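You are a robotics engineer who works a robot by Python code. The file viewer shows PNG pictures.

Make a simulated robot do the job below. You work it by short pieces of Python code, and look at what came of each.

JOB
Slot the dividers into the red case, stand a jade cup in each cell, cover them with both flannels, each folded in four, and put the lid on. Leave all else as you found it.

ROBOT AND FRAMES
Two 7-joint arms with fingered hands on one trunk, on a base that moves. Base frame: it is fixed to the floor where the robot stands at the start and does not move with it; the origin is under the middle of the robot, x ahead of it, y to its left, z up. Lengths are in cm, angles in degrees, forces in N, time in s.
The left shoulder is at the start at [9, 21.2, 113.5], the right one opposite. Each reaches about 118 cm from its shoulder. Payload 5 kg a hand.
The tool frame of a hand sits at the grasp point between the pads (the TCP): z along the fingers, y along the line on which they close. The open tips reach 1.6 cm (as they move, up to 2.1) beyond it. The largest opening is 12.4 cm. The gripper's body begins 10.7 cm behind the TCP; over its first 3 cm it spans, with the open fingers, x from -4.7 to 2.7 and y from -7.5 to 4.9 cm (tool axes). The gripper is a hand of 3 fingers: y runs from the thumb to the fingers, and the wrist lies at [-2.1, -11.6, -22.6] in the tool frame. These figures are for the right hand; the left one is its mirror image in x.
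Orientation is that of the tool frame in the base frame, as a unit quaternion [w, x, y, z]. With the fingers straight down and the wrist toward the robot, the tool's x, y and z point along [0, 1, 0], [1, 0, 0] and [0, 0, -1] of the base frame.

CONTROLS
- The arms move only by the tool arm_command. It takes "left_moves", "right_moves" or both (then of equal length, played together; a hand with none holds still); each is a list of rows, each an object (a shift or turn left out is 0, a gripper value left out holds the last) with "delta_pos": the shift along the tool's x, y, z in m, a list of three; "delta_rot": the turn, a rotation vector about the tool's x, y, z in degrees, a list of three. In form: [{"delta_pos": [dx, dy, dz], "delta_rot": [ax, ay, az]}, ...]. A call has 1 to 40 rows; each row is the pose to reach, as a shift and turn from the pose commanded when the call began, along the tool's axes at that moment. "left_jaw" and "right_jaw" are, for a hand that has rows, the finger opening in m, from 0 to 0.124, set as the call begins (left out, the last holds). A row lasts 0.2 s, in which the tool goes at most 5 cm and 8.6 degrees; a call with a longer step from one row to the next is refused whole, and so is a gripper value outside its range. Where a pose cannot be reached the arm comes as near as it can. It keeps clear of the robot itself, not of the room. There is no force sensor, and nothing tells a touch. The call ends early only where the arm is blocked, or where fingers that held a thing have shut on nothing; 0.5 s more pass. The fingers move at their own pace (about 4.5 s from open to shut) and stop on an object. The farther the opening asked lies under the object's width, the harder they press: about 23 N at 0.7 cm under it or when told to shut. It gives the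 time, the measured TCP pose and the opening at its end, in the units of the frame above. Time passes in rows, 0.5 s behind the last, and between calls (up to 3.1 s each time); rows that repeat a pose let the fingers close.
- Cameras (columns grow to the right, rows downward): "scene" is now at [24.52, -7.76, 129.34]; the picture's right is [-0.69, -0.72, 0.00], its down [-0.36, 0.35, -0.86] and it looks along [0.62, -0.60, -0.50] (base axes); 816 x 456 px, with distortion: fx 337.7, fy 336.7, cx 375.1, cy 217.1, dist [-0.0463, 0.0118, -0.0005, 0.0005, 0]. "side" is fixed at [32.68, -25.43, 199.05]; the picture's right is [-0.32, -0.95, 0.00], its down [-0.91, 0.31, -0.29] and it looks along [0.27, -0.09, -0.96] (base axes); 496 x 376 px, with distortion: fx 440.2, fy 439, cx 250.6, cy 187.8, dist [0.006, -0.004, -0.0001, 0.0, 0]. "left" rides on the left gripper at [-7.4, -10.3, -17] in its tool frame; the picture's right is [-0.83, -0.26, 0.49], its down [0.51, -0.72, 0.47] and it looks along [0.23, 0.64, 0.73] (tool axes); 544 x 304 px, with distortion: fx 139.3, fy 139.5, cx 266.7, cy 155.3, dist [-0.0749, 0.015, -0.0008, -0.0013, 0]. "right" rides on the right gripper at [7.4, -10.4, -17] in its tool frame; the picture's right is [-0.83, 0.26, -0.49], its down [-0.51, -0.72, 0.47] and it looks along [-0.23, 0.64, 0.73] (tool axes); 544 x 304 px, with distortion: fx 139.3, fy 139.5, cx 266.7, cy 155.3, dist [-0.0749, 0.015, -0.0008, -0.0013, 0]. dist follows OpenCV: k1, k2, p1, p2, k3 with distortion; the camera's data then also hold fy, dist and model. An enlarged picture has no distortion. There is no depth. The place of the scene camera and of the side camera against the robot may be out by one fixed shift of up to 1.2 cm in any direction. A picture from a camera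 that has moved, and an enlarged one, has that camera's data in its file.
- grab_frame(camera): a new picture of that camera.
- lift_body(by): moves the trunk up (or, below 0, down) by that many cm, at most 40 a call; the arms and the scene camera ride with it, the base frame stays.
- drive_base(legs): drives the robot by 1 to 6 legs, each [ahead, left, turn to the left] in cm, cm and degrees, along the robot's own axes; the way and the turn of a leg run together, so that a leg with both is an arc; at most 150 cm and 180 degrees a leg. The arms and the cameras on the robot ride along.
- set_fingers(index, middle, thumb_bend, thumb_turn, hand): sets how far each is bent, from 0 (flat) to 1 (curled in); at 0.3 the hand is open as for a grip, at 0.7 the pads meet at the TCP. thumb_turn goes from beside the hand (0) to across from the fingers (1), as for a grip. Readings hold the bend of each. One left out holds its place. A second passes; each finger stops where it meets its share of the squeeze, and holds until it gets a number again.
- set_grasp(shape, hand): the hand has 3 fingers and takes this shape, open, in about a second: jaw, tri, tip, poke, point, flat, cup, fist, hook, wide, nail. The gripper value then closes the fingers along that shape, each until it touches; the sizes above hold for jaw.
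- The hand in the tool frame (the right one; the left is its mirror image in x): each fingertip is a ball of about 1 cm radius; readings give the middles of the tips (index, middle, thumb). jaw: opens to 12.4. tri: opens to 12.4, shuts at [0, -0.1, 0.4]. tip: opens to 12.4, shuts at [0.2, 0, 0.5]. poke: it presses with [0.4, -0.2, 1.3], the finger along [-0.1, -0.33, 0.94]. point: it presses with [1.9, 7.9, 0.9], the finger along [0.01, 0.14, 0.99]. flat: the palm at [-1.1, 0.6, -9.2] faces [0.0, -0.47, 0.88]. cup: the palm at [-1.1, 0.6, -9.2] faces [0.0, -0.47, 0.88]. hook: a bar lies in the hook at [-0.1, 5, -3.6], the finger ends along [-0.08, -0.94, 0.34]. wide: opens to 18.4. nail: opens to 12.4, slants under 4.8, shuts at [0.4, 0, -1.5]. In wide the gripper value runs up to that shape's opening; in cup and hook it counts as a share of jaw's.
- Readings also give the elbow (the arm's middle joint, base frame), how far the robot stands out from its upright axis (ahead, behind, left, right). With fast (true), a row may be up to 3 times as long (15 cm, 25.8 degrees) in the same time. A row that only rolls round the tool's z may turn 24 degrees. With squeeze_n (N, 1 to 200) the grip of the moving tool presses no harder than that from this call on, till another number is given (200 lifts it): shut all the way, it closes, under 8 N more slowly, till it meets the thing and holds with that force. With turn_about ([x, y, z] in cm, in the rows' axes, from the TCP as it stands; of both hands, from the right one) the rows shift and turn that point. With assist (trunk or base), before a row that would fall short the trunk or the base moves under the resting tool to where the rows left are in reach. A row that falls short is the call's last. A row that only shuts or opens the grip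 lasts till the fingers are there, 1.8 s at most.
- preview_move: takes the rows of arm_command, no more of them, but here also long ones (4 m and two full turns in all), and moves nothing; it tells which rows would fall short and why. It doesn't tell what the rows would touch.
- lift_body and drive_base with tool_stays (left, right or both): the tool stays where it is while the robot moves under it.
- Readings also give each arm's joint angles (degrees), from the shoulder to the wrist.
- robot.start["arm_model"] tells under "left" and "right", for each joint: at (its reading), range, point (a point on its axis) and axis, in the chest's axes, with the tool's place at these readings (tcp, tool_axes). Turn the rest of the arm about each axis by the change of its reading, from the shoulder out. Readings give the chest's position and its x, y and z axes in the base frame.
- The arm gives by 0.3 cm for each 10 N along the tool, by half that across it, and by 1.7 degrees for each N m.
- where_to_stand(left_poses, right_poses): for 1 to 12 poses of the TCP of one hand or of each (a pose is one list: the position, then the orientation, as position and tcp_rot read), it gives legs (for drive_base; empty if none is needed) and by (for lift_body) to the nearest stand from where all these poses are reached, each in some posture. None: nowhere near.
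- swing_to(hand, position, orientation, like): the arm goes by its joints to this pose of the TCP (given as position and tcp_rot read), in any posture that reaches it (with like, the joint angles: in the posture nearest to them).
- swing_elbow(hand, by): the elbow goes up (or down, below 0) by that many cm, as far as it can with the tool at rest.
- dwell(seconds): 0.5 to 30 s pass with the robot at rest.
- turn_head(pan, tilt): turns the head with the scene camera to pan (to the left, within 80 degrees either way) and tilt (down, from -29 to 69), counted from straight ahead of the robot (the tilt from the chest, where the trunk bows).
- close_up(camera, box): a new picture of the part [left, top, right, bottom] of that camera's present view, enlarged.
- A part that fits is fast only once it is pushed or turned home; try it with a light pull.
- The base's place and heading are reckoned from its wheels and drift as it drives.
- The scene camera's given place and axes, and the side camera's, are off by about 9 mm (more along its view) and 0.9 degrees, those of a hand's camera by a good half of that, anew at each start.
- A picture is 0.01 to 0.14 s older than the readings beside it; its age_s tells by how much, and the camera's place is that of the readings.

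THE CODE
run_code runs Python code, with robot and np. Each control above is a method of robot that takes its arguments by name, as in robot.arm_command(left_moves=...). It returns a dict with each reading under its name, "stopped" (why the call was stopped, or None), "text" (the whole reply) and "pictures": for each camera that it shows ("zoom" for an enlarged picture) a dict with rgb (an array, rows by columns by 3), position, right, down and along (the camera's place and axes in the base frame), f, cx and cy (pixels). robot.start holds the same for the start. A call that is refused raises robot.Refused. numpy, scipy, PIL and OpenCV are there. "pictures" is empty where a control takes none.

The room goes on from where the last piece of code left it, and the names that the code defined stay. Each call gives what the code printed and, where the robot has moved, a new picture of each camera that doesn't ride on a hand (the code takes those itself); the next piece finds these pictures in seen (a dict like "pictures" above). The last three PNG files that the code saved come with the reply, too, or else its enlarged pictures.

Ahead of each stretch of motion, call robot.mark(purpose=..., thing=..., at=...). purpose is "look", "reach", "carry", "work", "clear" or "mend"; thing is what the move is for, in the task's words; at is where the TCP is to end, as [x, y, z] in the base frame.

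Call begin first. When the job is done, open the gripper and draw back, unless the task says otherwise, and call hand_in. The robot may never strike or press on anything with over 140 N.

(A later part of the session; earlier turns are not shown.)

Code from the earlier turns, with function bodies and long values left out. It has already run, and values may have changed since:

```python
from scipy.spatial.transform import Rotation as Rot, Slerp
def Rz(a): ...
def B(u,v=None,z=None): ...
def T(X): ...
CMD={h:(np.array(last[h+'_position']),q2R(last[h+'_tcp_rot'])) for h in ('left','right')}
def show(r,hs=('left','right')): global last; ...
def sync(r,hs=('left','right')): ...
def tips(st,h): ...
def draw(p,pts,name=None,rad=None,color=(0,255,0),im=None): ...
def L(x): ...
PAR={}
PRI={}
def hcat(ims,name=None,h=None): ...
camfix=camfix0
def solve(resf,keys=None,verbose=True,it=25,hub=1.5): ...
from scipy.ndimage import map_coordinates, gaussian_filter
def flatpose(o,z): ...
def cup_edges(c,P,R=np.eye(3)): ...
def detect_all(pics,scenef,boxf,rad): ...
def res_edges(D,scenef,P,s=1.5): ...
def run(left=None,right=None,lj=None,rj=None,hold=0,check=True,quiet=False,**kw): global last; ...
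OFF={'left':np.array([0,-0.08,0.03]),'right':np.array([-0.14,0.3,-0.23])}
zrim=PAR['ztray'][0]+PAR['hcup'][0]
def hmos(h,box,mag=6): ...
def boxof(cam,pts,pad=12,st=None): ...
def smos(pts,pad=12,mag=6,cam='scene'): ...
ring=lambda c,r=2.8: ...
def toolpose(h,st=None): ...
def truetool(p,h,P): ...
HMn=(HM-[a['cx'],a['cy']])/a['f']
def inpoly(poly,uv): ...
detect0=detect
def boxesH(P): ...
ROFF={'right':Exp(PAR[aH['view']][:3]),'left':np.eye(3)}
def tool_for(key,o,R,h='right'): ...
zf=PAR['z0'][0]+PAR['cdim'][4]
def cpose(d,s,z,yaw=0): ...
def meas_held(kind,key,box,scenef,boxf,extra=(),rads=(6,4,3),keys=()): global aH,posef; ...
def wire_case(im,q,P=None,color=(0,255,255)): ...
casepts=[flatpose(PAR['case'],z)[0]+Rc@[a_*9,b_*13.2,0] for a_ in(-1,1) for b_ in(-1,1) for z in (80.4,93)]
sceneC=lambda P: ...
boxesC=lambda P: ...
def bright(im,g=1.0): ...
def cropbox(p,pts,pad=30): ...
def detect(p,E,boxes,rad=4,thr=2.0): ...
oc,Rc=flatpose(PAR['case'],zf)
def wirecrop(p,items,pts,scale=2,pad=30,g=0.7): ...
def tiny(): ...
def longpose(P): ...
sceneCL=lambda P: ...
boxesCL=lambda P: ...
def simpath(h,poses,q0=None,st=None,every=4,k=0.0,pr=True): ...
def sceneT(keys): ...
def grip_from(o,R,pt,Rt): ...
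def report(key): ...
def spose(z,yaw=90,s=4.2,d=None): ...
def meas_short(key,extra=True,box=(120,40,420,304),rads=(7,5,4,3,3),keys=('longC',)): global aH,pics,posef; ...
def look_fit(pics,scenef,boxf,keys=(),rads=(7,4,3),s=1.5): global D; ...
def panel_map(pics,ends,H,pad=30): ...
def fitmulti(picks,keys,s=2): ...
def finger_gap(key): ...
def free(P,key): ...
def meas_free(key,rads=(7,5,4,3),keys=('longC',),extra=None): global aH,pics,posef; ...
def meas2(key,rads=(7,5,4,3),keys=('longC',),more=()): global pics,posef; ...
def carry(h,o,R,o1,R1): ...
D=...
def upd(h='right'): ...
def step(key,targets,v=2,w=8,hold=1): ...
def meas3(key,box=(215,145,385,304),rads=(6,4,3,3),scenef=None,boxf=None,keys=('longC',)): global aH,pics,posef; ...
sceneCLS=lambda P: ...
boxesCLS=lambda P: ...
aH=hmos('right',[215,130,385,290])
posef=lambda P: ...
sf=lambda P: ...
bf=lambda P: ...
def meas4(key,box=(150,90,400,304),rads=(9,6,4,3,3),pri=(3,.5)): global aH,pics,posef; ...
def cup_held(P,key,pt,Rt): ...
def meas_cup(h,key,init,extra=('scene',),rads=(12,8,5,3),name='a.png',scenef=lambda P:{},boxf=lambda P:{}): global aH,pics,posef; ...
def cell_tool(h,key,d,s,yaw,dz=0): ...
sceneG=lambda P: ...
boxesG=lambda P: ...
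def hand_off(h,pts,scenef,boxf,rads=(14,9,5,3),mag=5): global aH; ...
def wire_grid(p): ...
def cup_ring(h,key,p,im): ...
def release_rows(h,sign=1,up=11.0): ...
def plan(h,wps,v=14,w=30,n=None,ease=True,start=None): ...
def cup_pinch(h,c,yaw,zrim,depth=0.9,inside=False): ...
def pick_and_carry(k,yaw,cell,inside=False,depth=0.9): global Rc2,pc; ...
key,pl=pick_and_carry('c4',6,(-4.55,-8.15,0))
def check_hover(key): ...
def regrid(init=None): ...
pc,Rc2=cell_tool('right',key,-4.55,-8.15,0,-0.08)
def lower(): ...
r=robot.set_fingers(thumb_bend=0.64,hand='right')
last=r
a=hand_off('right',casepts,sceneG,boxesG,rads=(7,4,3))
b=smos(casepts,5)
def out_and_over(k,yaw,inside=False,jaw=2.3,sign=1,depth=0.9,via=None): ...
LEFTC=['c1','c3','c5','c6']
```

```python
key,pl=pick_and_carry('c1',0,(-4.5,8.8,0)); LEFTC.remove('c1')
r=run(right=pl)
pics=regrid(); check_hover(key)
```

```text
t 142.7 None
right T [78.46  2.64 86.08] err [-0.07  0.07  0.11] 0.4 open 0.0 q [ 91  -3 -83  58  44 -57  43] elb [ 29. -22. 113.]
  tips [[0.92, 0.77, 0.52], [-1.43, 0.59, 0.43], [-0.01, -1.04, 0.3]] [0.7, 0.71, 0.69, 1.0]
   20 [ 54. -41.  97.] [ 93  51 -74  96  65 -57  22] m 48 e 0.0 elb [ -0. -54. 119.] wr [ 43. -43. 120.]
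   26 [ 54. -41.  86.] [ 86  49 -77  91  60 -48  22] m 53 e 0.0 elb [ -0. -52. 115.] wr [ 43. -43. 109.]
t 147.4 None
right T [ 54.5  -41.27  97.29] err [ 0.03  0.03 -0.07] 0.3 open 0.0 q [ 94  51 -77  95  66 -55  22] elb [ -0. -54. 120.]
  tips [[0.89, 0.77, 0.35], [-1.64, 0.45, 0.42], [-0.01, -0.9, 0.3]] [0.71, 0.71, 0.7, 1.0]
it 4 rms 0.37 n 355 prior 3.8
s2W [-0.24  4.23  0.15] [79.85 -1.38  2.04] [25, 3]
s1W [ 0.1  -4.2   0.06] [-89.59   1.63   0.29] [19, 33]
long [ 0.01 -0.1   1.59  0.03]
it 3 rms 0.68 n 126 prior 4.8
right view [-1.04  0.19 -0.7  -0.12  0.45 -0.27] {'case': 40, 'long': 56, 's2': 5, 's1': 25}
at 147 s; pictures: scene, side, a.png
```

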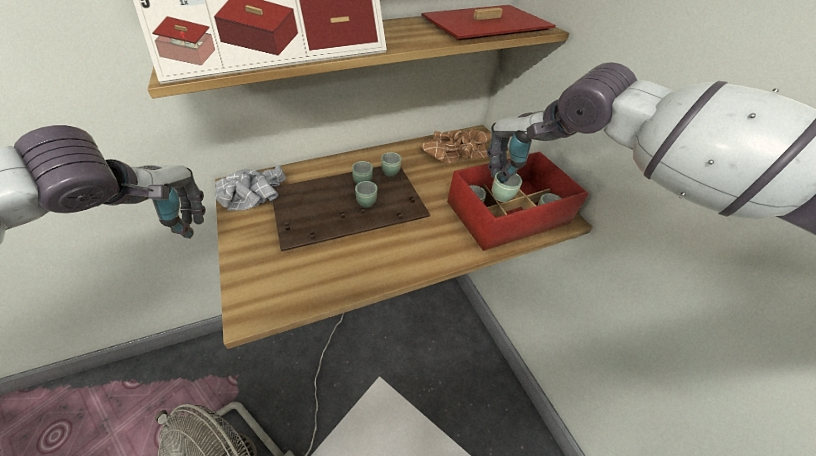

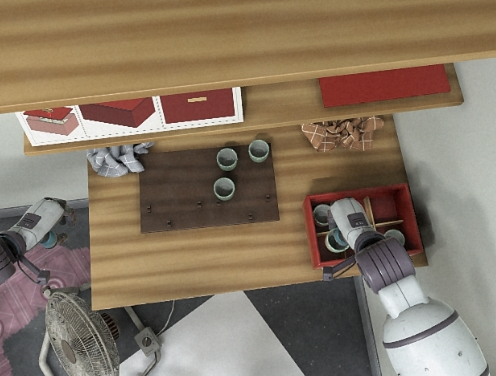

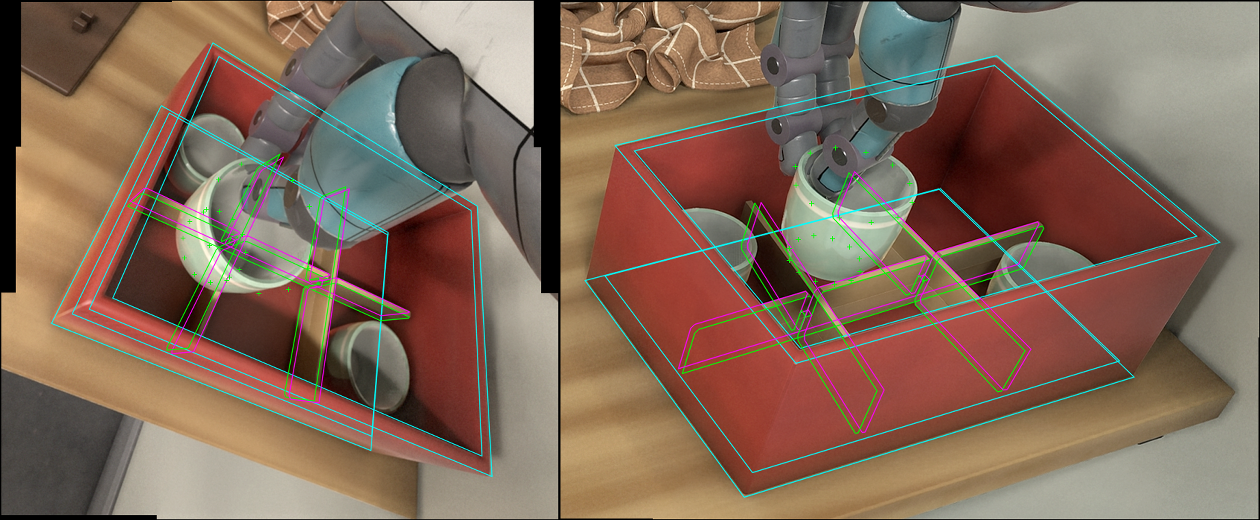

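```python
def cupside_edges(c,P,R):
    z=np.linspace(-0.5,-2.3,6); X=c+np.outer(z,R[:,2]); N=np.array([0.6,0.8,0.]); W=np.array([0,0,5.])
    return dict(X=np.r_[X,X],T=np.tile(R[:,2],(12,1)),N1=np.r_[np.tile(N+W,(6,1)),np.tile(-N+W,(6,1))],N2=np.r_[np.tile(N-W,(6,1)),np.tile(-N-W,(6,1))],r=np.full(12,2.8),kind='cups')
detect1=detect
def detect(p,E,boxes,rad=4,thr=2.0):
    if E['kind'] not in('cup','cups'): return detect1(p,E,boxes,rad,thr)
    d=detect0(p,E,boxes,rad,thr)
    if len(d['I'])==0: return d
    keep=np.ones(len(d['I']),bool)
    if p['cam']=='right': keep&=~inpoly(HMn*p['f']+[p['cx'],p['cy']],d['uv'])
    ok=np.zeros(len(keep),bool)
    for s in (-2.5,2.5):
        g=d['uv']+s*d['n']; R_,G_,B_=[map_coordinates(p['_g'][...,k],[g[:,1],g[:,0]],order=1) for k in range(3)]
        ok|=(G_>R_*0.98)&(G_>B_*1.04)&(G_>70)
    keep&=ok
    return dict(p=p,I=d['I'][keep],uv=d['uv'][keep],n=d['n'][keep])
def meas_cup(h,key,starts=((0,0),(8,0),(-8,0),(0,8),(0,-8))):
    global pics,posef
    pt,Rt=toolpose(h); c,R=cup_held(PAR,key,pt+OFF[h],Rt); pts=ring(c,3)+ring(c-[0,0,5],3)
    a=aH; posef=lambda P:cup_held(P,key,*truetool(a,h,P)); pics=[a,smos(pts,8),smos(pts,8,cam='side')]
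    sf=lambda P:dict(cup=cup_edges(posef(P)[0],P,posef(P)[1]),side=cupside_edges(posef(P)[0],P,posef(P)[1])); bf=lambda P:dict(cup=[])
    best=None;k0=PAR[key].copy()
    for s in starts:
        PAR[key]=k0.copy();PAR[key][:2]=s
        for rad in (12,8,5,3):
            Dd=detect_all(pics,sf,bf,rad); solve(lambda P:res_edges(Dd,sf,P),[key],it=5,verbose=False)
        sc_=np.exp(-(res_edges(Dd,sf,PAR,1.0))**2/2).sum()
        if best is None or sc_>best[0]: best=(sc_,PAR[key].copy())
    PAR[key]=best[1]; c,R=posef(PAR); print(key,PAR[key],'score',round(best[0]),'axis',T(R[:,2]))
    a_=np.arange(16)*np.pi/8; rr=[c+R@[2.8*np.cos(t),2.8*np.sin(t),0] for t in a_]+[c+R@[1.8*np.cos(t),1.8*np.sin(t),-4.97] for t in a_]
    ims=[]
    for p in pics:
        x0,y0,x1,y1=cropbox(p,pts,15); ims.append(draw(camfix(p),rr)[y0:y1,x0:x1])
    hcat(ims,'b.png',380); return c,R
o_,R_=free(PAR,'s2W'); t_=cpose(0,4.2,zf,85); PAR['s2W']=np.r_[Rot.from_matrix(t_[1]).as_rotvec(degrees=True),t_[0]]; PAR['longC'][2]=PAR['case'][2]+1
pics=regrid(); OFF['right']=np.array([-0.22,0.4,-0.38]); check_hover(key); c,R=meas_cup('right',key)
```

```text
it 3 rms 0.33 n 357 prior 2.2
s2W [-0.17  4.23  0.05] [84.62 -1.69 -0.37] [27, 2]
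s1W [ 0.1  -4.21  0.06] [-89.57   1.52   0.32] [19, 33]
long [ 0.01 -0.07  1.59  0.1 ]
it 3 rms 0.32 n 132 prior 2.6
right view [ 0.   -0.13 -0.35 -0.26  0.02 -0.16] {'case': 42, 'long': 56, 's2': 4, 's1': 30}
k1 [-0.51  0.45  0.13 -2.51 -0.61] score 62 axis [-0.01 -0.01  1.  ]
at 147 s; pictures: a.png, b.png
```

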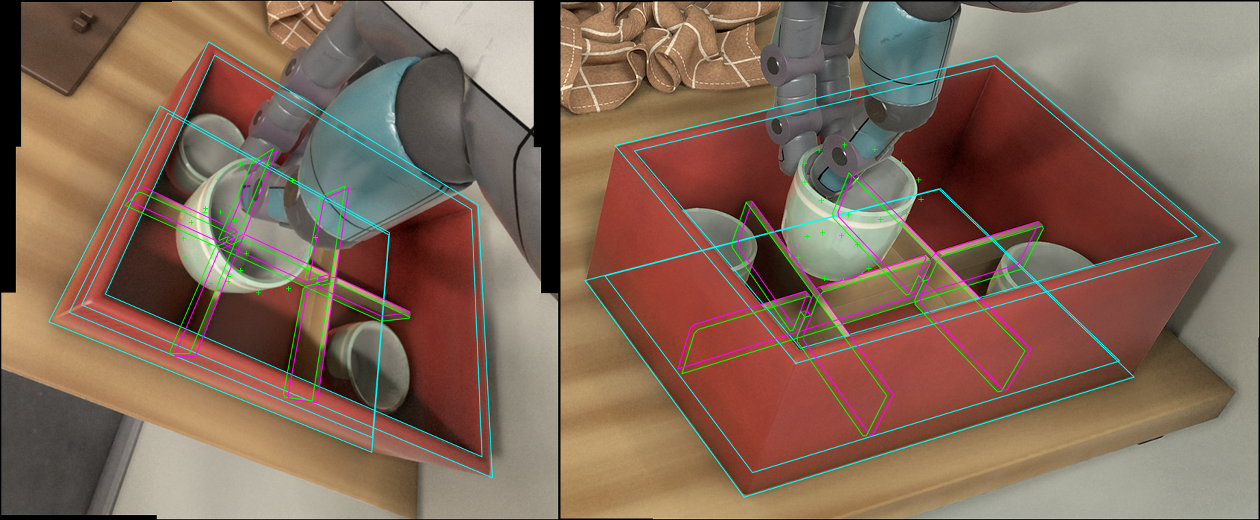

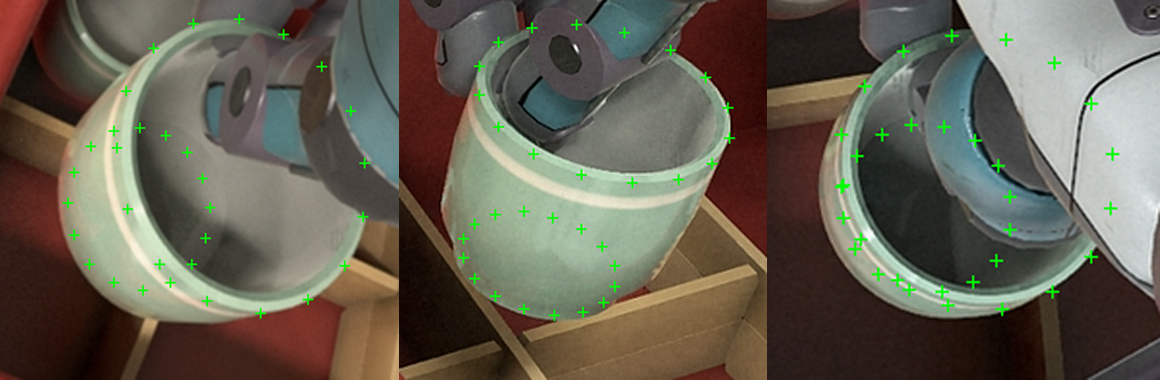

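```python
r=robot.swing_elbow(hand='right',by=-17); show(r,['right']); sync(r,['right'])
OFF['right']=np.array([-0.2,0.38,-0.36]); a=hand_off('right',casepts,sceneG,boxesG,rads=(10,6,4,3))
PAR[key][2:]=[0.1,-2.55,-0.55]
W=lambda s,dz:cell_tool('right',key,-4.55,s,0,dz)
pc,Rc2=W(8.1,-0.08)
r=run(right=plan('right',[W(8.5,8)+(8,),W(8.4,1.2)+(9,),W(8.2,0.3)+(4,),W(7.1,0.25)+(2.5,)]),quiet=True)
r=run(right=plan('right',[W(7.9,0.2)+(3,),(pc,Rc2,2)]))
robot.mark(purpose='clear',thing='jade cup',at=L(pc+[0,0,10]))
r=robot.set_fingers(thumb_bend=0.64,hand='right'); last=r; print(r['right_fingertips'])
a=hand_off('right',casepts,sceneG,boxesG,rads=(7,4,3)); b=smos(casepts,5)
hcat([cup_ring('right',key,p,wire_grid(p)) for p in (a,b)],'a.png',520);
```

```text
t 149.3 stopped None base [-7.2, 14.66, -37.2] chest [-4.15, 12.32, 130.17] out [88.0, 26.0, 76.0, 58.0]
right T [ 54.46 -41.31  97.32] open 0.0 q [67.1, 37.4, -34.0, 95.5, 50.2, -77.0, 7.8] elbow [  2. -46. 104.]
it 3 rms 0.26 n 133 prior 0.4
right view [ 0.2  -0.   -0.13 -0.11  0.3  -0.26] {'case': 43, 'long': 58, 's2': 4, 's1': 28}
t 153.3 None
right T [ 54.22 -42.16  86.07] err [-0.02 -0.03  0.22] 0.3 open 0.0 q [ 60  36 -35  90  47 -67   4] elb [ -1. -44. 100.]
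  tips [[0.76, 0.69, 0.41], [-1.49, 0.48, 0.31], [-0.11, -0.92, 0.3]] [0.71, 0.71, 0.7, 1.0]
[[0.75, 0.8, 0.42], [-1.47, 0.38, 0.43], [-0.05, -1.92, 0.29]]
it 3 rms 0.84 n 91 prior 1.1
right view [ 0.21  0.48  0.07 -0.26  0.37 -0.2 ] {'case': 36, 'long': 32, 's2': 0, 's1': 23}
at 154 s; pictures: scene, side, a.png
```

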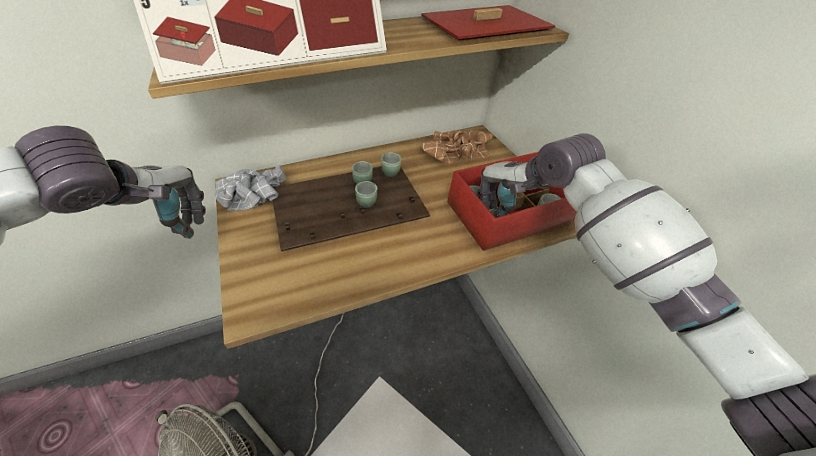

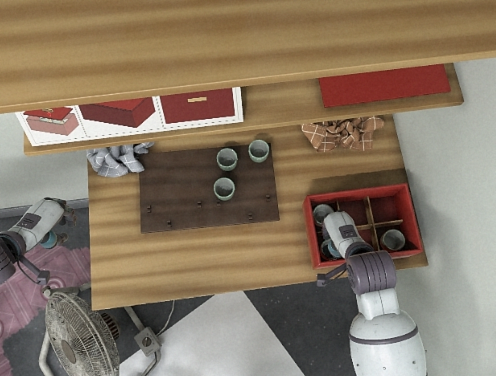

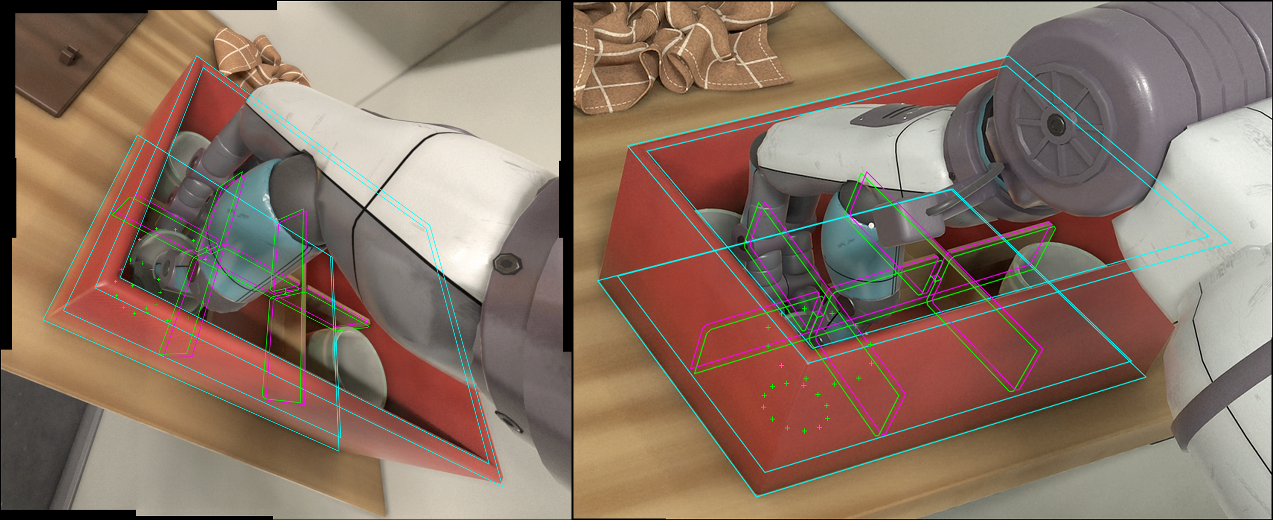

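```python
def out_and_over(k,yaw,inside=False,jaw=2.3,sign=1,depth=0.9,via=None,hov=3.0):
    global sideC
    p0,R0=CMD['right']; y=R0[:,1]*sign
    r=run(right=plan('right',[(p0+y*0.12+[0,0,1.0],R0,6),(p0+y*0.12+[0,0,7.5],R0,16)]),quiet=True)
    p0,R0=CMD['right']
    OFF['right']=np.array([-0.34,0.47,-0.33])
    pg,Rg,off=cup_pinch('right',PAR[k],yaw,zrim,depth,inside); g=T(pg); t0=T(p0)
    Rm=Slerp([0,1],Rot.from_matrix([R0,Rg]))(0.55).as_matrix()
    robot.mark(purpose='reach',thing='jade cup',at=L(pg))
    pl=plan('right',[(via or B(t0[0]*0.55+g[0]*0.45-1,min(-33,(t0[1]+g[1])/2+2),95.5),Rm,18),(pg+B(-3,0,hov+2.5),Rg,18),(pg+[0,0,hov],Rg,9)])
    r=run(right=pl,rj=jaw)
    ks=[x for x in LEFTC]; sfT,bfT=sceneT(ks)
    pts=[B(*PAR[x],z) for x in ks for z in (81,87)]+ring(B(*PAR[k],zrim),5)
    global aH
    aH=a=hmos('right',boxof('right',pts,8),5); b=smos(pts,6); sideC=c=smos(casepts,5,cam='side')
    look_fit([a,b],sfT,bfT,rads=(10,6,4,3)); upd(); print(PAR[a['view']],[{k:len(d['I']) for k,d in dd.items()} for p,dd in D])
    ims=[]
    for p in (a,b):
        im=draw(camfix(p),tips(last,'right')+PAR[a['view']][3:],None,1.0)
        for x in ks: draw(camfix(p),ring(B(*PAR[x],zrim)),im=im)
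        ims.append(im)
    hcat(ims+[c['rgb']],'a.png',400)
out_and_over('c3',38)
```

```text
t 159.0 None
right T [ 73.46 -14.38  89.1 ] err [-0.1   0.19 -0.04] 0.3 open 2.24 q [ 79   7 -47  61  59 -69 -28] elb [ 22. -29. 105.]
  tips [[0.78, 2.15, 0.47], [-1.6, 2.06, 0.5], [0.03, -2.16, 0.31]] [0.63, 0.63, 0.63, 1.0]
it 3 rms 0.85 n 121 prior 13.1
[ 0.41  0.2   0.26 -0.23  0.35 -0.56] [{'c3': 24, 'c5': 1, 'c6': 19}, {'c3': 26, 'c5': 15, 'c6': 36}]
at 159 s; pictures: scene, side, a.png
```

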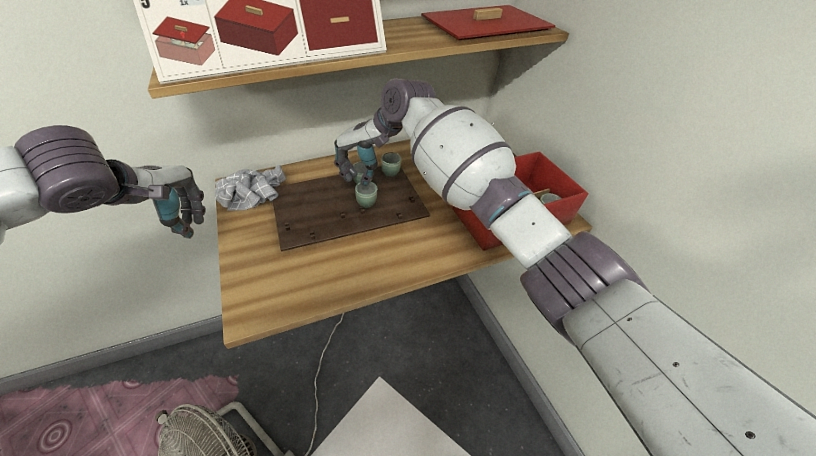

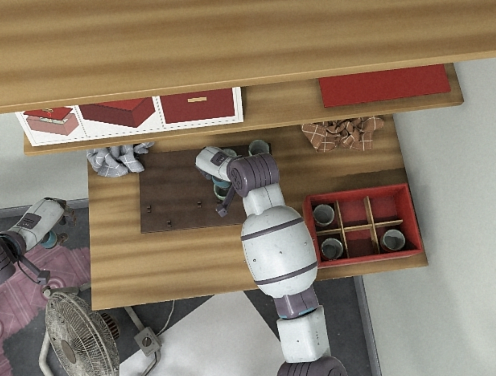

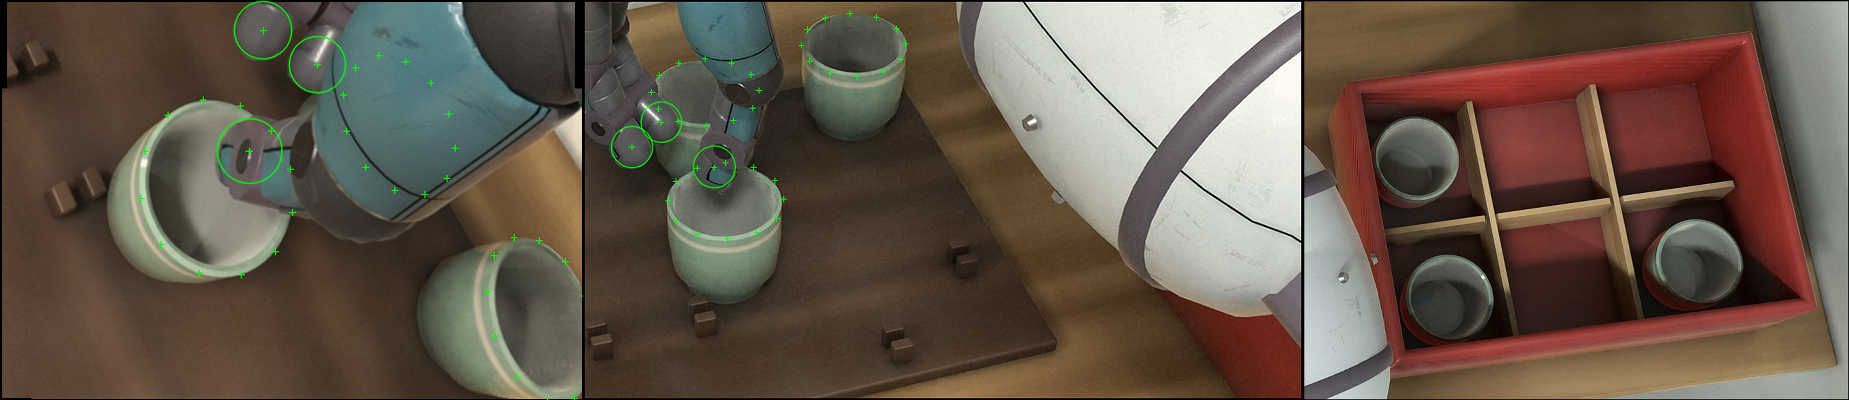

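```python
OFF['right']=np.array([-0.33,0.5,-0.42])
key,pl=pick_and_carry('c3',38,(-4.55,0,0)); LEFTC.remove('c3')
r=run(right=pl)
t_=cpose(0,4.2,zf,90); PAR['s2W']=np.r_[Rot.from_matrix(t_[1]).as_rotvec(degrees=True),t_[0]]
look_fit([sideC],sceneG,boxesG,['s2W','longC'],rads=(7,4,3)); print(Rot.from_matrix(Rc.T@free(PAR,'s2W')[1]).as_euler('ZYX',degrees=True),PAR['longC']-np.r_[PAR['case'],0])
check_hover(key); c,R=meas_cup('right',key)
```

```text
t 162.0 None
right T [ 73.43 -14.46  86.13] err [-0.12  0.14 -0.1 ] 0.3 open 0.03 q [ 77   6 -47  59  59 -67 -30] elb [ 22. -29. 104.]
  tips [[0.9, 0.59, 0.45], [-1.59, 0.74, 0.37], [-0.01, -0.93, 0.32]] [0.71, 0.71, 0.71, 1.0]
   18 [ 54. -50.  97.] [ 69  39 -31  86  55 -75  -2] m 40 e 0.0 elb [  1. -48. 105.] wr [ 43. -52. 120.]
   24 [ 54. -50.  86.] [ 62  37 -32  82  52 -66  -6] m 49 e 0.0 elb [ -0. -45. 102.] wr [ 43. -52. 109.]
t 166.2 None
right T [ 54.46 -50.09  97.29] err [ 0.04  0.01 -0.07] 0.4 open 0.0 q [ 69  39 -32  86  55 -75  -3] elb [  1. -48. 106.]
  tips [[0.72, 0.67, 0.4], [-1.52, 0.66, 0.36], [-0.01, -0.93, 0.32]] [0.71, 0.71, 0.7, 1.0]
it 3 rms 0.78 n 245 prior 2.0
[90.65  0.2  -0.29] [-0.06 -0.25  1.91  2.33]
it 3 rms 0.75 n 137 prior 11.8
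right view [-1.53  1.06  0.15  0.01  0.6  -0.68] {'case': 37, 'long': 64, 's2': 31, 's1': 5}
k3 [-6.35 -7.16 -0.01 -2.67 -0.79] score 49 axis [-0.09  0.15  0.98]
at 166 s; pictures: scene, side, a.png, b.png
```

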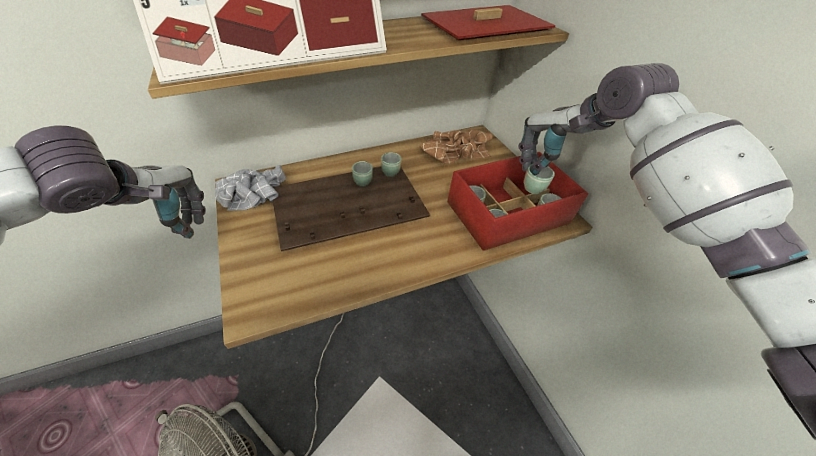

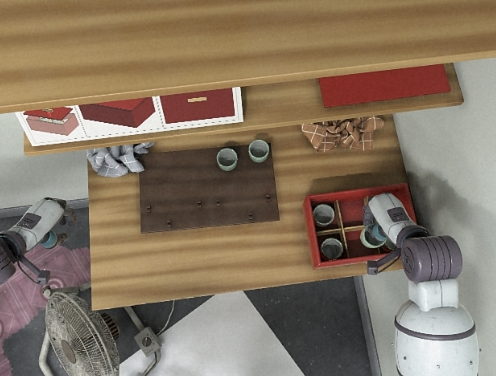

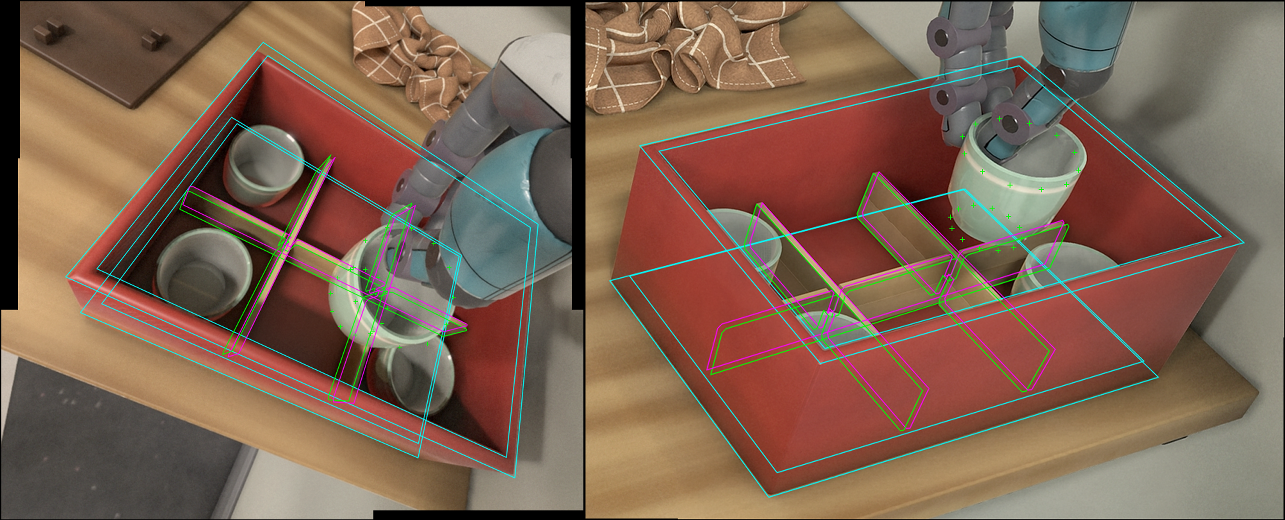

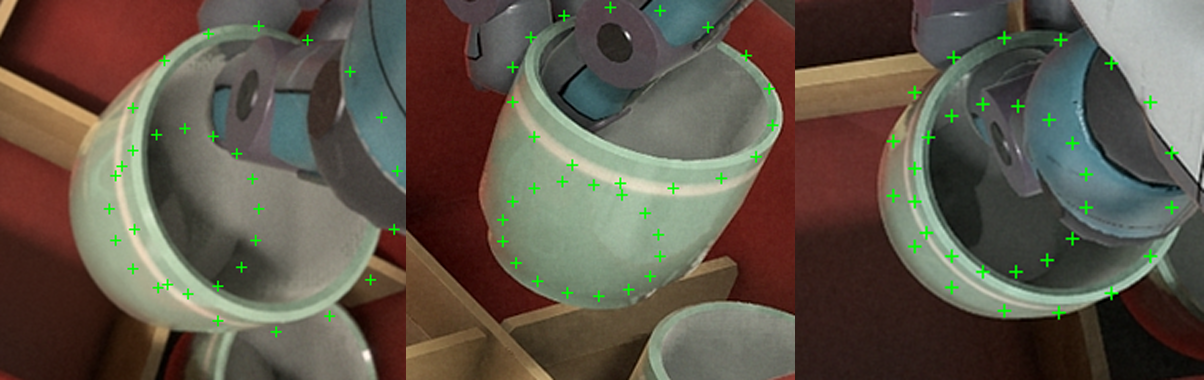

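```python
OFF['right']=np.array([-0.2,0.4,-0.38]); ROFF['right']=np.eye(3); PAR[key]=np.array([0,0,0,-2.58,-0.55])
pc,Rc2=cell_tool('right',key,-4.55,0,0,-0.03)
lower()
robot.mark(purpose='clear',thing='jade cup',at=L(pc+[0,0,10]))
r=robot.set_fingers(thumb_bend=0.64,hand='right'); last=r; print(r['right_fingertips'])
detect=detect1
out_and_over('c6',-15,inside=True,jaw=2.6,via=B(60,-38,95.5))
```

```text
t 168.6 None
right T [ 54.37 -50.14  86.16] err [-0.01  0.06  0.13] 0.4 open 0.0 q [ 63  37 -32  81  53 -66  -6] elb [ -0. -45. 102.]
  tips [[0.72, 0.67, 0.4], [-1.53, 0.64, 0.46], [-0.01, -0.93, 0.32]] [0.71, 0.71, 0.7, 1.0]
[[0.83, 0.69, 0.46], [-1.54, 0.47, 0.41], [-0.14, -1.87, 0.16]]
Traceback (most recent call last):
  File "code94", line 8, in <module>
    out_and_over('c6',-15,inside=True,jaw=2.6,via=B(60,-38,95.5))
    ~~~~~~~~~~~~^^^^^^^^^^^^^^^^^^^^^^^^^^^^^^^^^^^^^^^^^^^^^^^^^
  File "code92", line 11, in out_and_over
    pl=plan('right',[(via or B(t0[0]*0.55+g[0]*0.45-1,min(-33,(t0[1]+g[1])/2+2),95.5),Rm,18),(pg+B(-3,0,hov+2.5),Rg,18),(pg+[0,0,hov],Rg,9)])
                      ^^^^^^^^^^^^^^^^^^^^^^^^^^^^^^^^^^^^^^^^^^^^^^^^^^^^^^^^^^^^^^^
ValueError: The truth value of an array with more than one element is ambiguous. Use a.any() or a.all()
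at 171 s; pictures: scene, side
```

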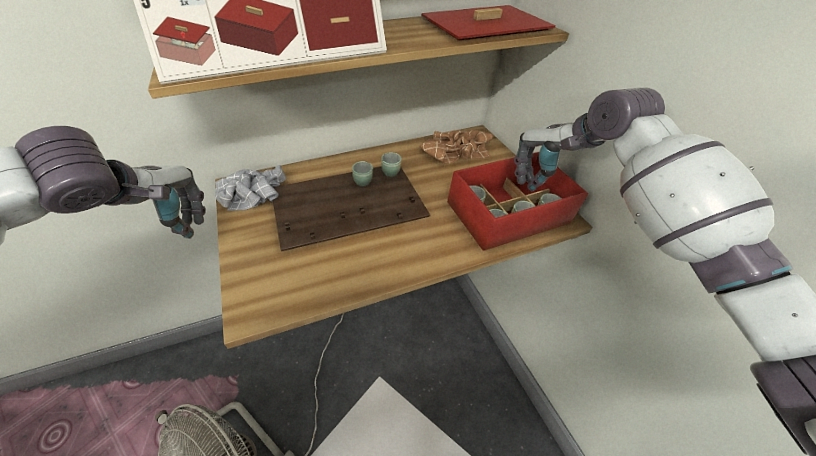

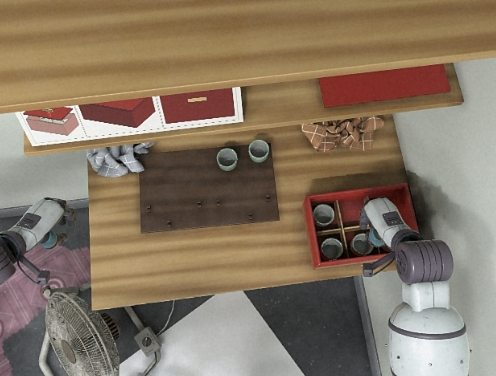

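```python
def over(k,yaw,inside,jaw,via,depth=0.9,hov=3.0):
    global sideC,aH
    p0,R0=CMD['right']
    OFF['right']=np.array([-0.34,0.5,-0.36])
    pg,Rg,off=cup_pinch('right',PAR[k],yaw,zrim,depth,inside)
    Rm=Slerp([0,1],Rot.from_matrix([R0,Rg]))(0.55).as_matrix()
    robot.mark(purpose='reach',thing='jade cup',at=L(pg))
    r=run(right=plan('right',[(via,Rm,18),(pg+B(-4,0,hov+2),Rg,18),(pg+[0,0,hov],Rg,9)]),rj=jaw)
    ks=list(LEFTC); sfT,bfT=sceneT(ks)
    pts=[B(*PAR[x],z) for x in ks for z in (81,87)]+ring(B(*PAR[k],zrim),5)
    aH=a=hmos('right',boxof('right',pts,8),6); b=smos(pts,6); d=hmos('left',boxof('left',pts,8),6); sideC=c=smos(casepts,5,cam='side')
    PRI[a['view']]=(PAR[a['view']].copy(),np.array([.3,.3,.3,.12,.12,.12]))
    look_fit([a,b,d],sfT,bfT,rads=(7,4,3)); upd(); print(PAR[a['view']],[{k:len(d['I']) for k,d in dd.items()} for p,dd in D])
    ims=[]
    for p in (a,b,d):
        im=draw(camfix(p),tips(last,'right')+PAR[a['view']][3:],None,1.0)
        for x in ks: draw(camfix(p),ring(B(*PAR[x],zrim)),im=im)
        ims.append(im)
    hcat(ims,'a.png',400)
over('c6',-15,True,2.0,B(60,-38,95.5))
```

```text
t 174.3 None
right T [ 78.87 -25.68  89.11] err [-0.07  0.15 -0.06] 0.5 open 2.11 q [ 80   5 -44  56  26 -66  24] elb [ 23. -28. 106.]
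  tips [[0.78, 1.95, 0.45], [-1.51, 2.03, 0.56], [-0.08, -2.1, 0.3]] [0.64, 0.64, 0.64, 1.0]
it 3 rms 0.77 n 156 prior 2.6
[-0.11  0.09  0.07 -0.39  0.42 -0.37] [{'c5': 35, 'c6': 9}, {'c5': 23, 'c6': 28}, {'c5': 31, 'c6': 30}]
at 174 s; pictures: scene, side, a.png
```

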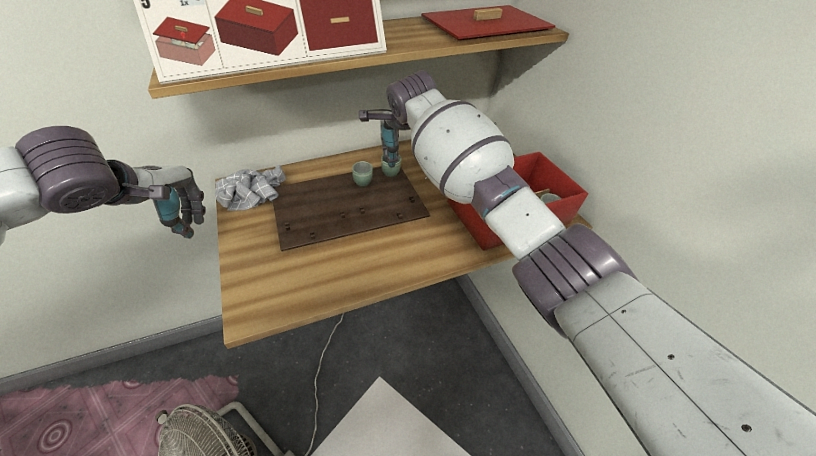

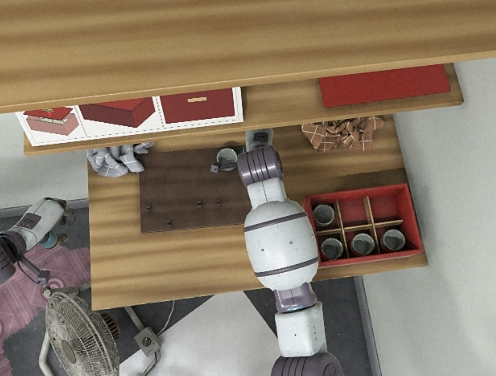

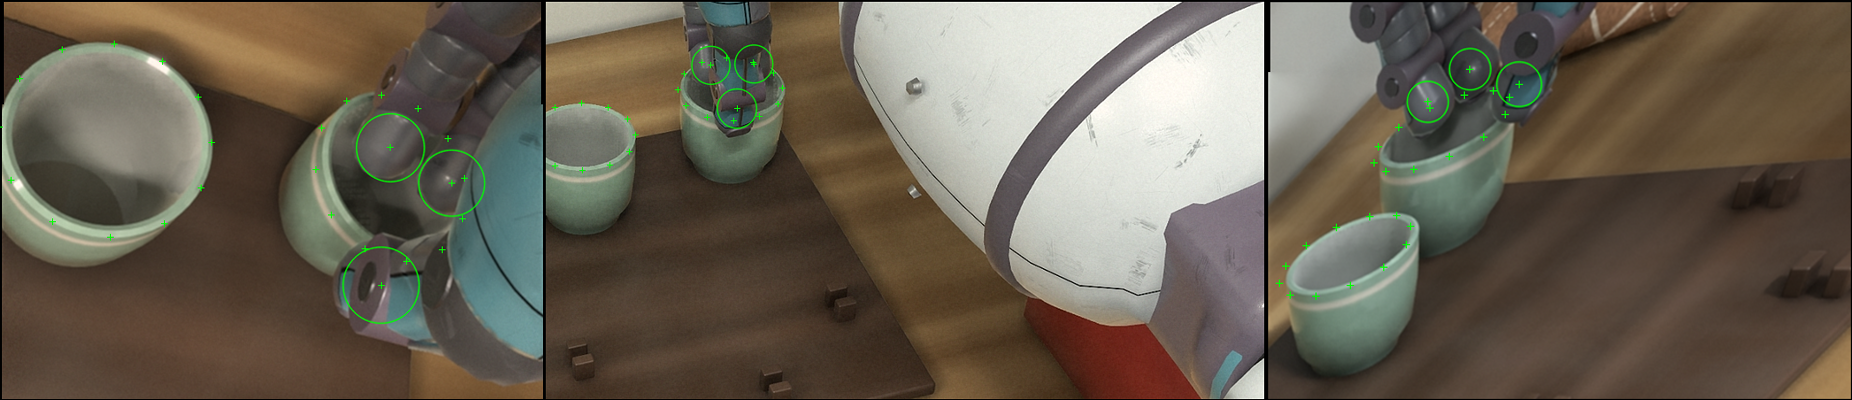

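```python
key,pl=pick_and_carry('c6',-15,(4.15,-8.15,-40),inside=True); LEFTC.remove('c6')
pts=ring(B(*PAR['c6'],zrim),4)+ring(B(*PAR['c6'],81),4)
a=hmos('right',boxof('right',pts,8)); d=hmos('left',boxof('left',pts,8)); PAR[a['view']][3:]=[-0.39,0.42,-0.37]
hcat([draw(camfix(p),ring(B(*PAR['c6'],zrim))) for p in (a,d)],'a.png',400);
```

```text
t 177.3 None
right T [ 78.95 -25.78  86.22] err [-0.11  0.12 -0.01] 0.4 open 0.45 q [ 79   5 -44  54  25 -64  24] elb [ 23. -28. 105.]
  tips [[0.81, 0.97, 0.51], [-1.4, 0.86, 0.46], [0.04, -1.3, 0.25]] [0.7, 0.7, 0.68, 1.0]
   19 [ 59. -57.  97.] [ 73  32 -31  78  27 -81  33] m 34 e 0.0 elb [  7. -45. 106.] wr [ 49. -51. 120.]
   25 [ 59. -57.  86.] [ 67  30 -32  73  24 -71  34] m 44 e 0.0 elb [  6. -43. 102.] wr [ 49. -51. 109.]
at 177 s; pictures: scene, side, a.png
```

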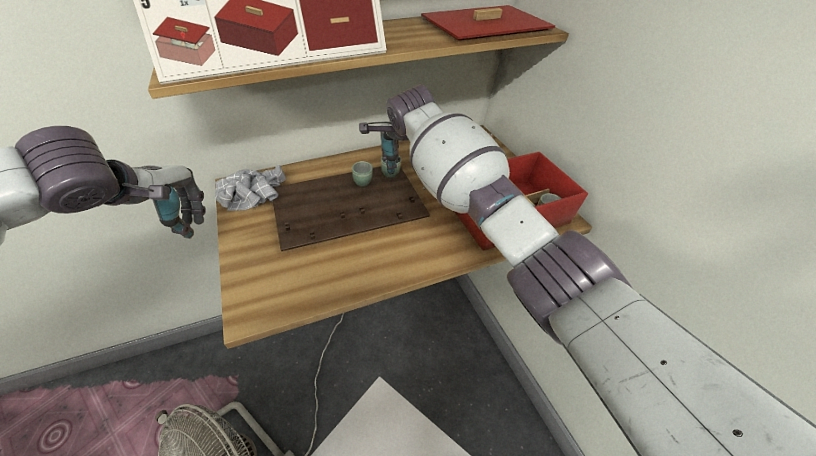

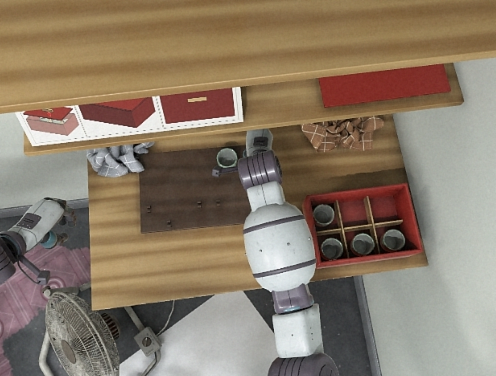

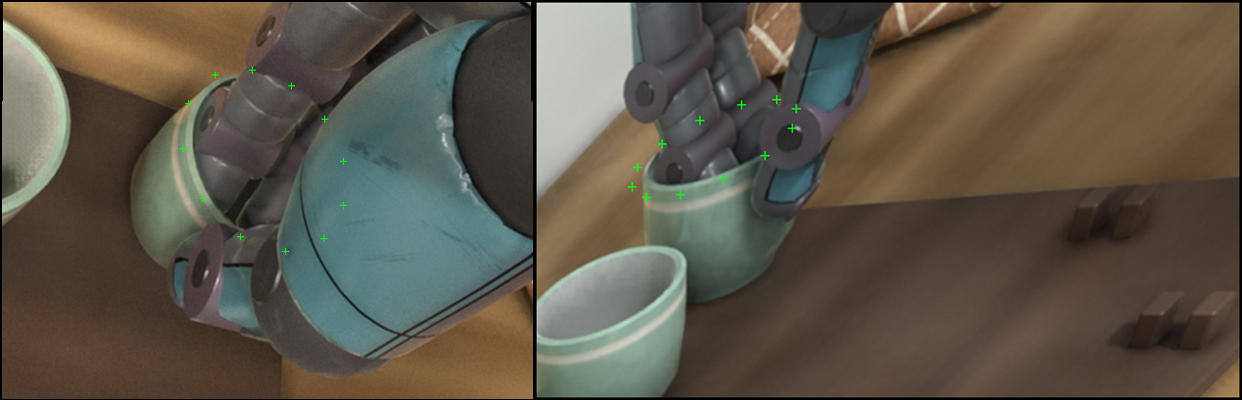

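```python
r=run(right=pl)
def check_hover(key):
    global aH
    aH=a=hmos('right',boxof('right',casepts+[CMD['right'][0]+[0,0,2]],8),5); b=smos(casepts+[CMD['right'][0]+[0,0,3]],5); c=smos(casepts,8,cam='side')
    PAR[a['view']][:3]=[0.1,0.2,0]; PRI[a['view']]=(PAR[a['view']].copy(),np.array([.3,.3,.3,.12,.12,.12]))
    look_fit([a,b],sceneC,boxesC,rads=(8,5,3)); upd(); print(PAR[a['view']],PAR[b['view']],[len(dd['case']['I']) for p,dd in D])
    hcat([cup_ring('right',key,p,wire_case(bright(p['rgb'],0.85),camfix(p))) for p in (a,b,c)],'a.png',450)
PAR[key][2:]=[-0.3,2.25,-0.5]
check_hover(key)
```

```text
t 181.8 None
right T [ 58.96 -56.42  97.34] err [ 0.04  0.11 -0.02] 0.3 open 0.47 q [ 73  32 -31  78  27 -81  32] elb [  7. -45. 106.]
  tips [[0.81, 0.97, 0.51], [-1.63, 0.98, 0.36], [0.04, -1.3, 0.25]] [0.7, 0.7, 0.68, 1.0]
it 3 rms 0.35 n 143 prior 2.3
[-0.27  0.23 -0.13 -0.27  0.37 -0.39] [ 0.02  0.   -0.01  0.01 -0.03  0.01] [47, 96]
at 182 s; pictures: scene, side, a.png
```

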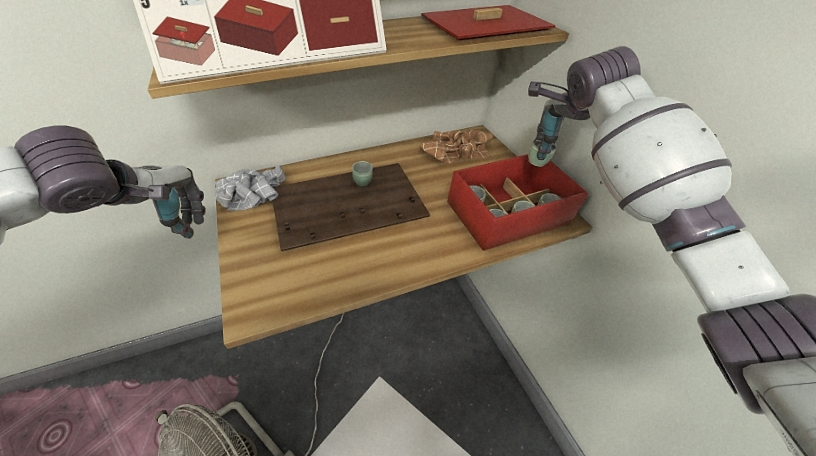

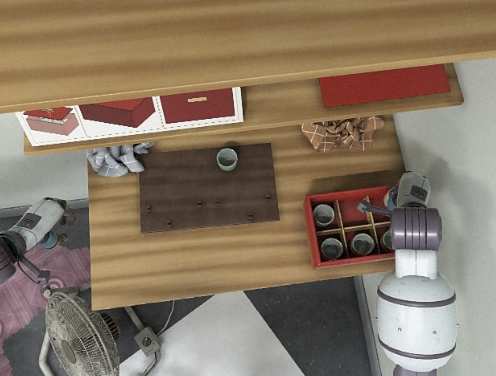

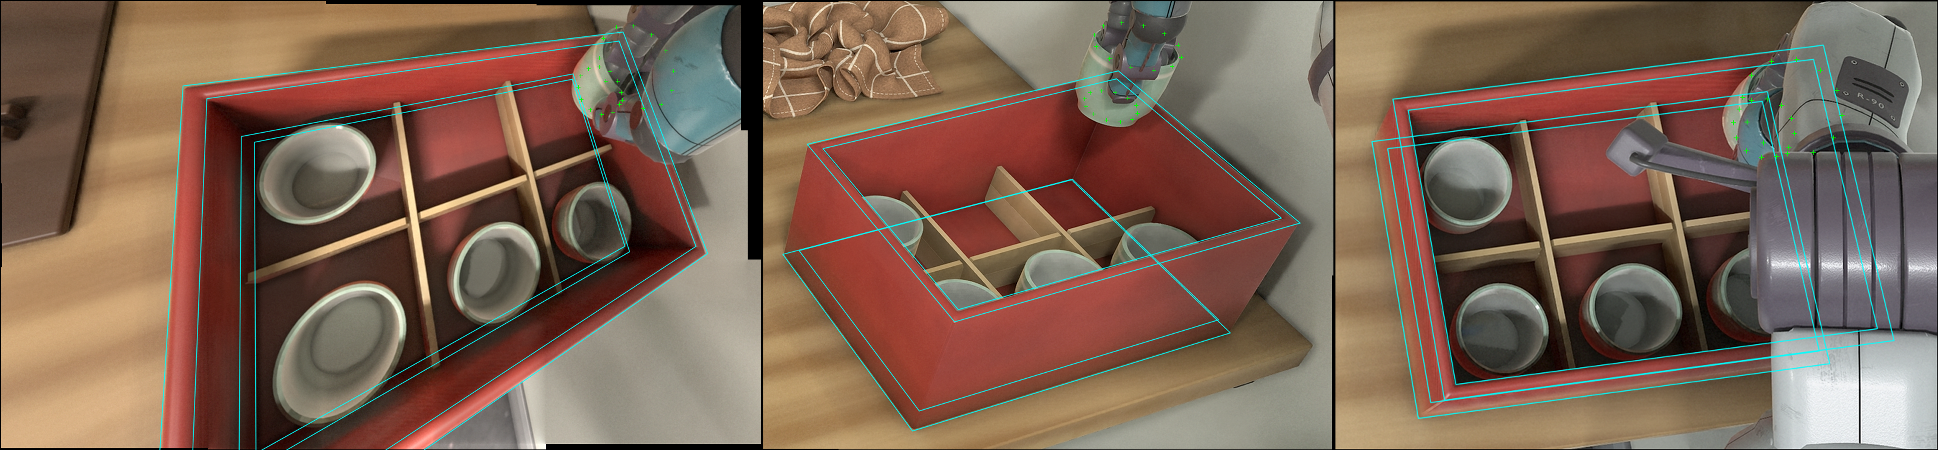

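```python
PAR[key][2:]=[-0.2,2.25,-0.5]
pc,Rc2=cell_tool('right',key,4.25,-8.3,-40,-0.03)
lower()
robot.mark(purpose='clear',thing='jade cup',at=L(pc+[0,0,8]))
r=robot.set_fingers(index=0.665,middle=0.665,hand='right'); last=r; print(r['right_fingertips'])
def lift_out(sign):
    p0,R0=CMD['right']; y=R0[:,1]*sign
    return run(right=plan('right',[(p0+y*0.15+[0,0,1.0],R0,6),(p0+y*0.15+[0,0,7.5],R0,16)]),quiet=True)
lift_out(-1)
over('c5',-15,True,2.0,B(61,-36,95.5))
```

```text
t 184.1 None
right T [ 59.08 -56.84  86.21] err [0.05 0.13 0.11] 0.3 open 0.48 q [ 67  30 -32  72  24 -71  33] elb [  6. -43. 102.]
  tips [[0.8, 0.86, 0.46], [-1.45, 0.9, 0.39], [0.1, -1.27, 0.37]] [0.7, 0.7, 0.68, 1.0]
[[0.94, 1.65, 0.62], [-1.59, 1.34, 0.41], [0.1, -1.27, 0.37]]
t 191.1 None
right T [ 77.6  -16.9   89.15] err [-0.14  0.15 -0.02] 0.2 open 2.11 q [ 77   3 -47  63  21 -71  32] elb [ 23. -26. 104.]
  tips [[0.82, 1.88, 0.49], [-1.61, 1.98, 0.49], [0.04, -2.08, 0.25]] [0.64, 0.63, 0.63, 1.0]
it 3 rms 0.72 n 63 prior 2.4
[-0.05 -0.05 -0.04 -0.41  0.36 -0.3 ] [{'c5': 10}, {'c5': 26}, {'c5': 27}]
at 191 s; pictures: scene, side, a.png
```

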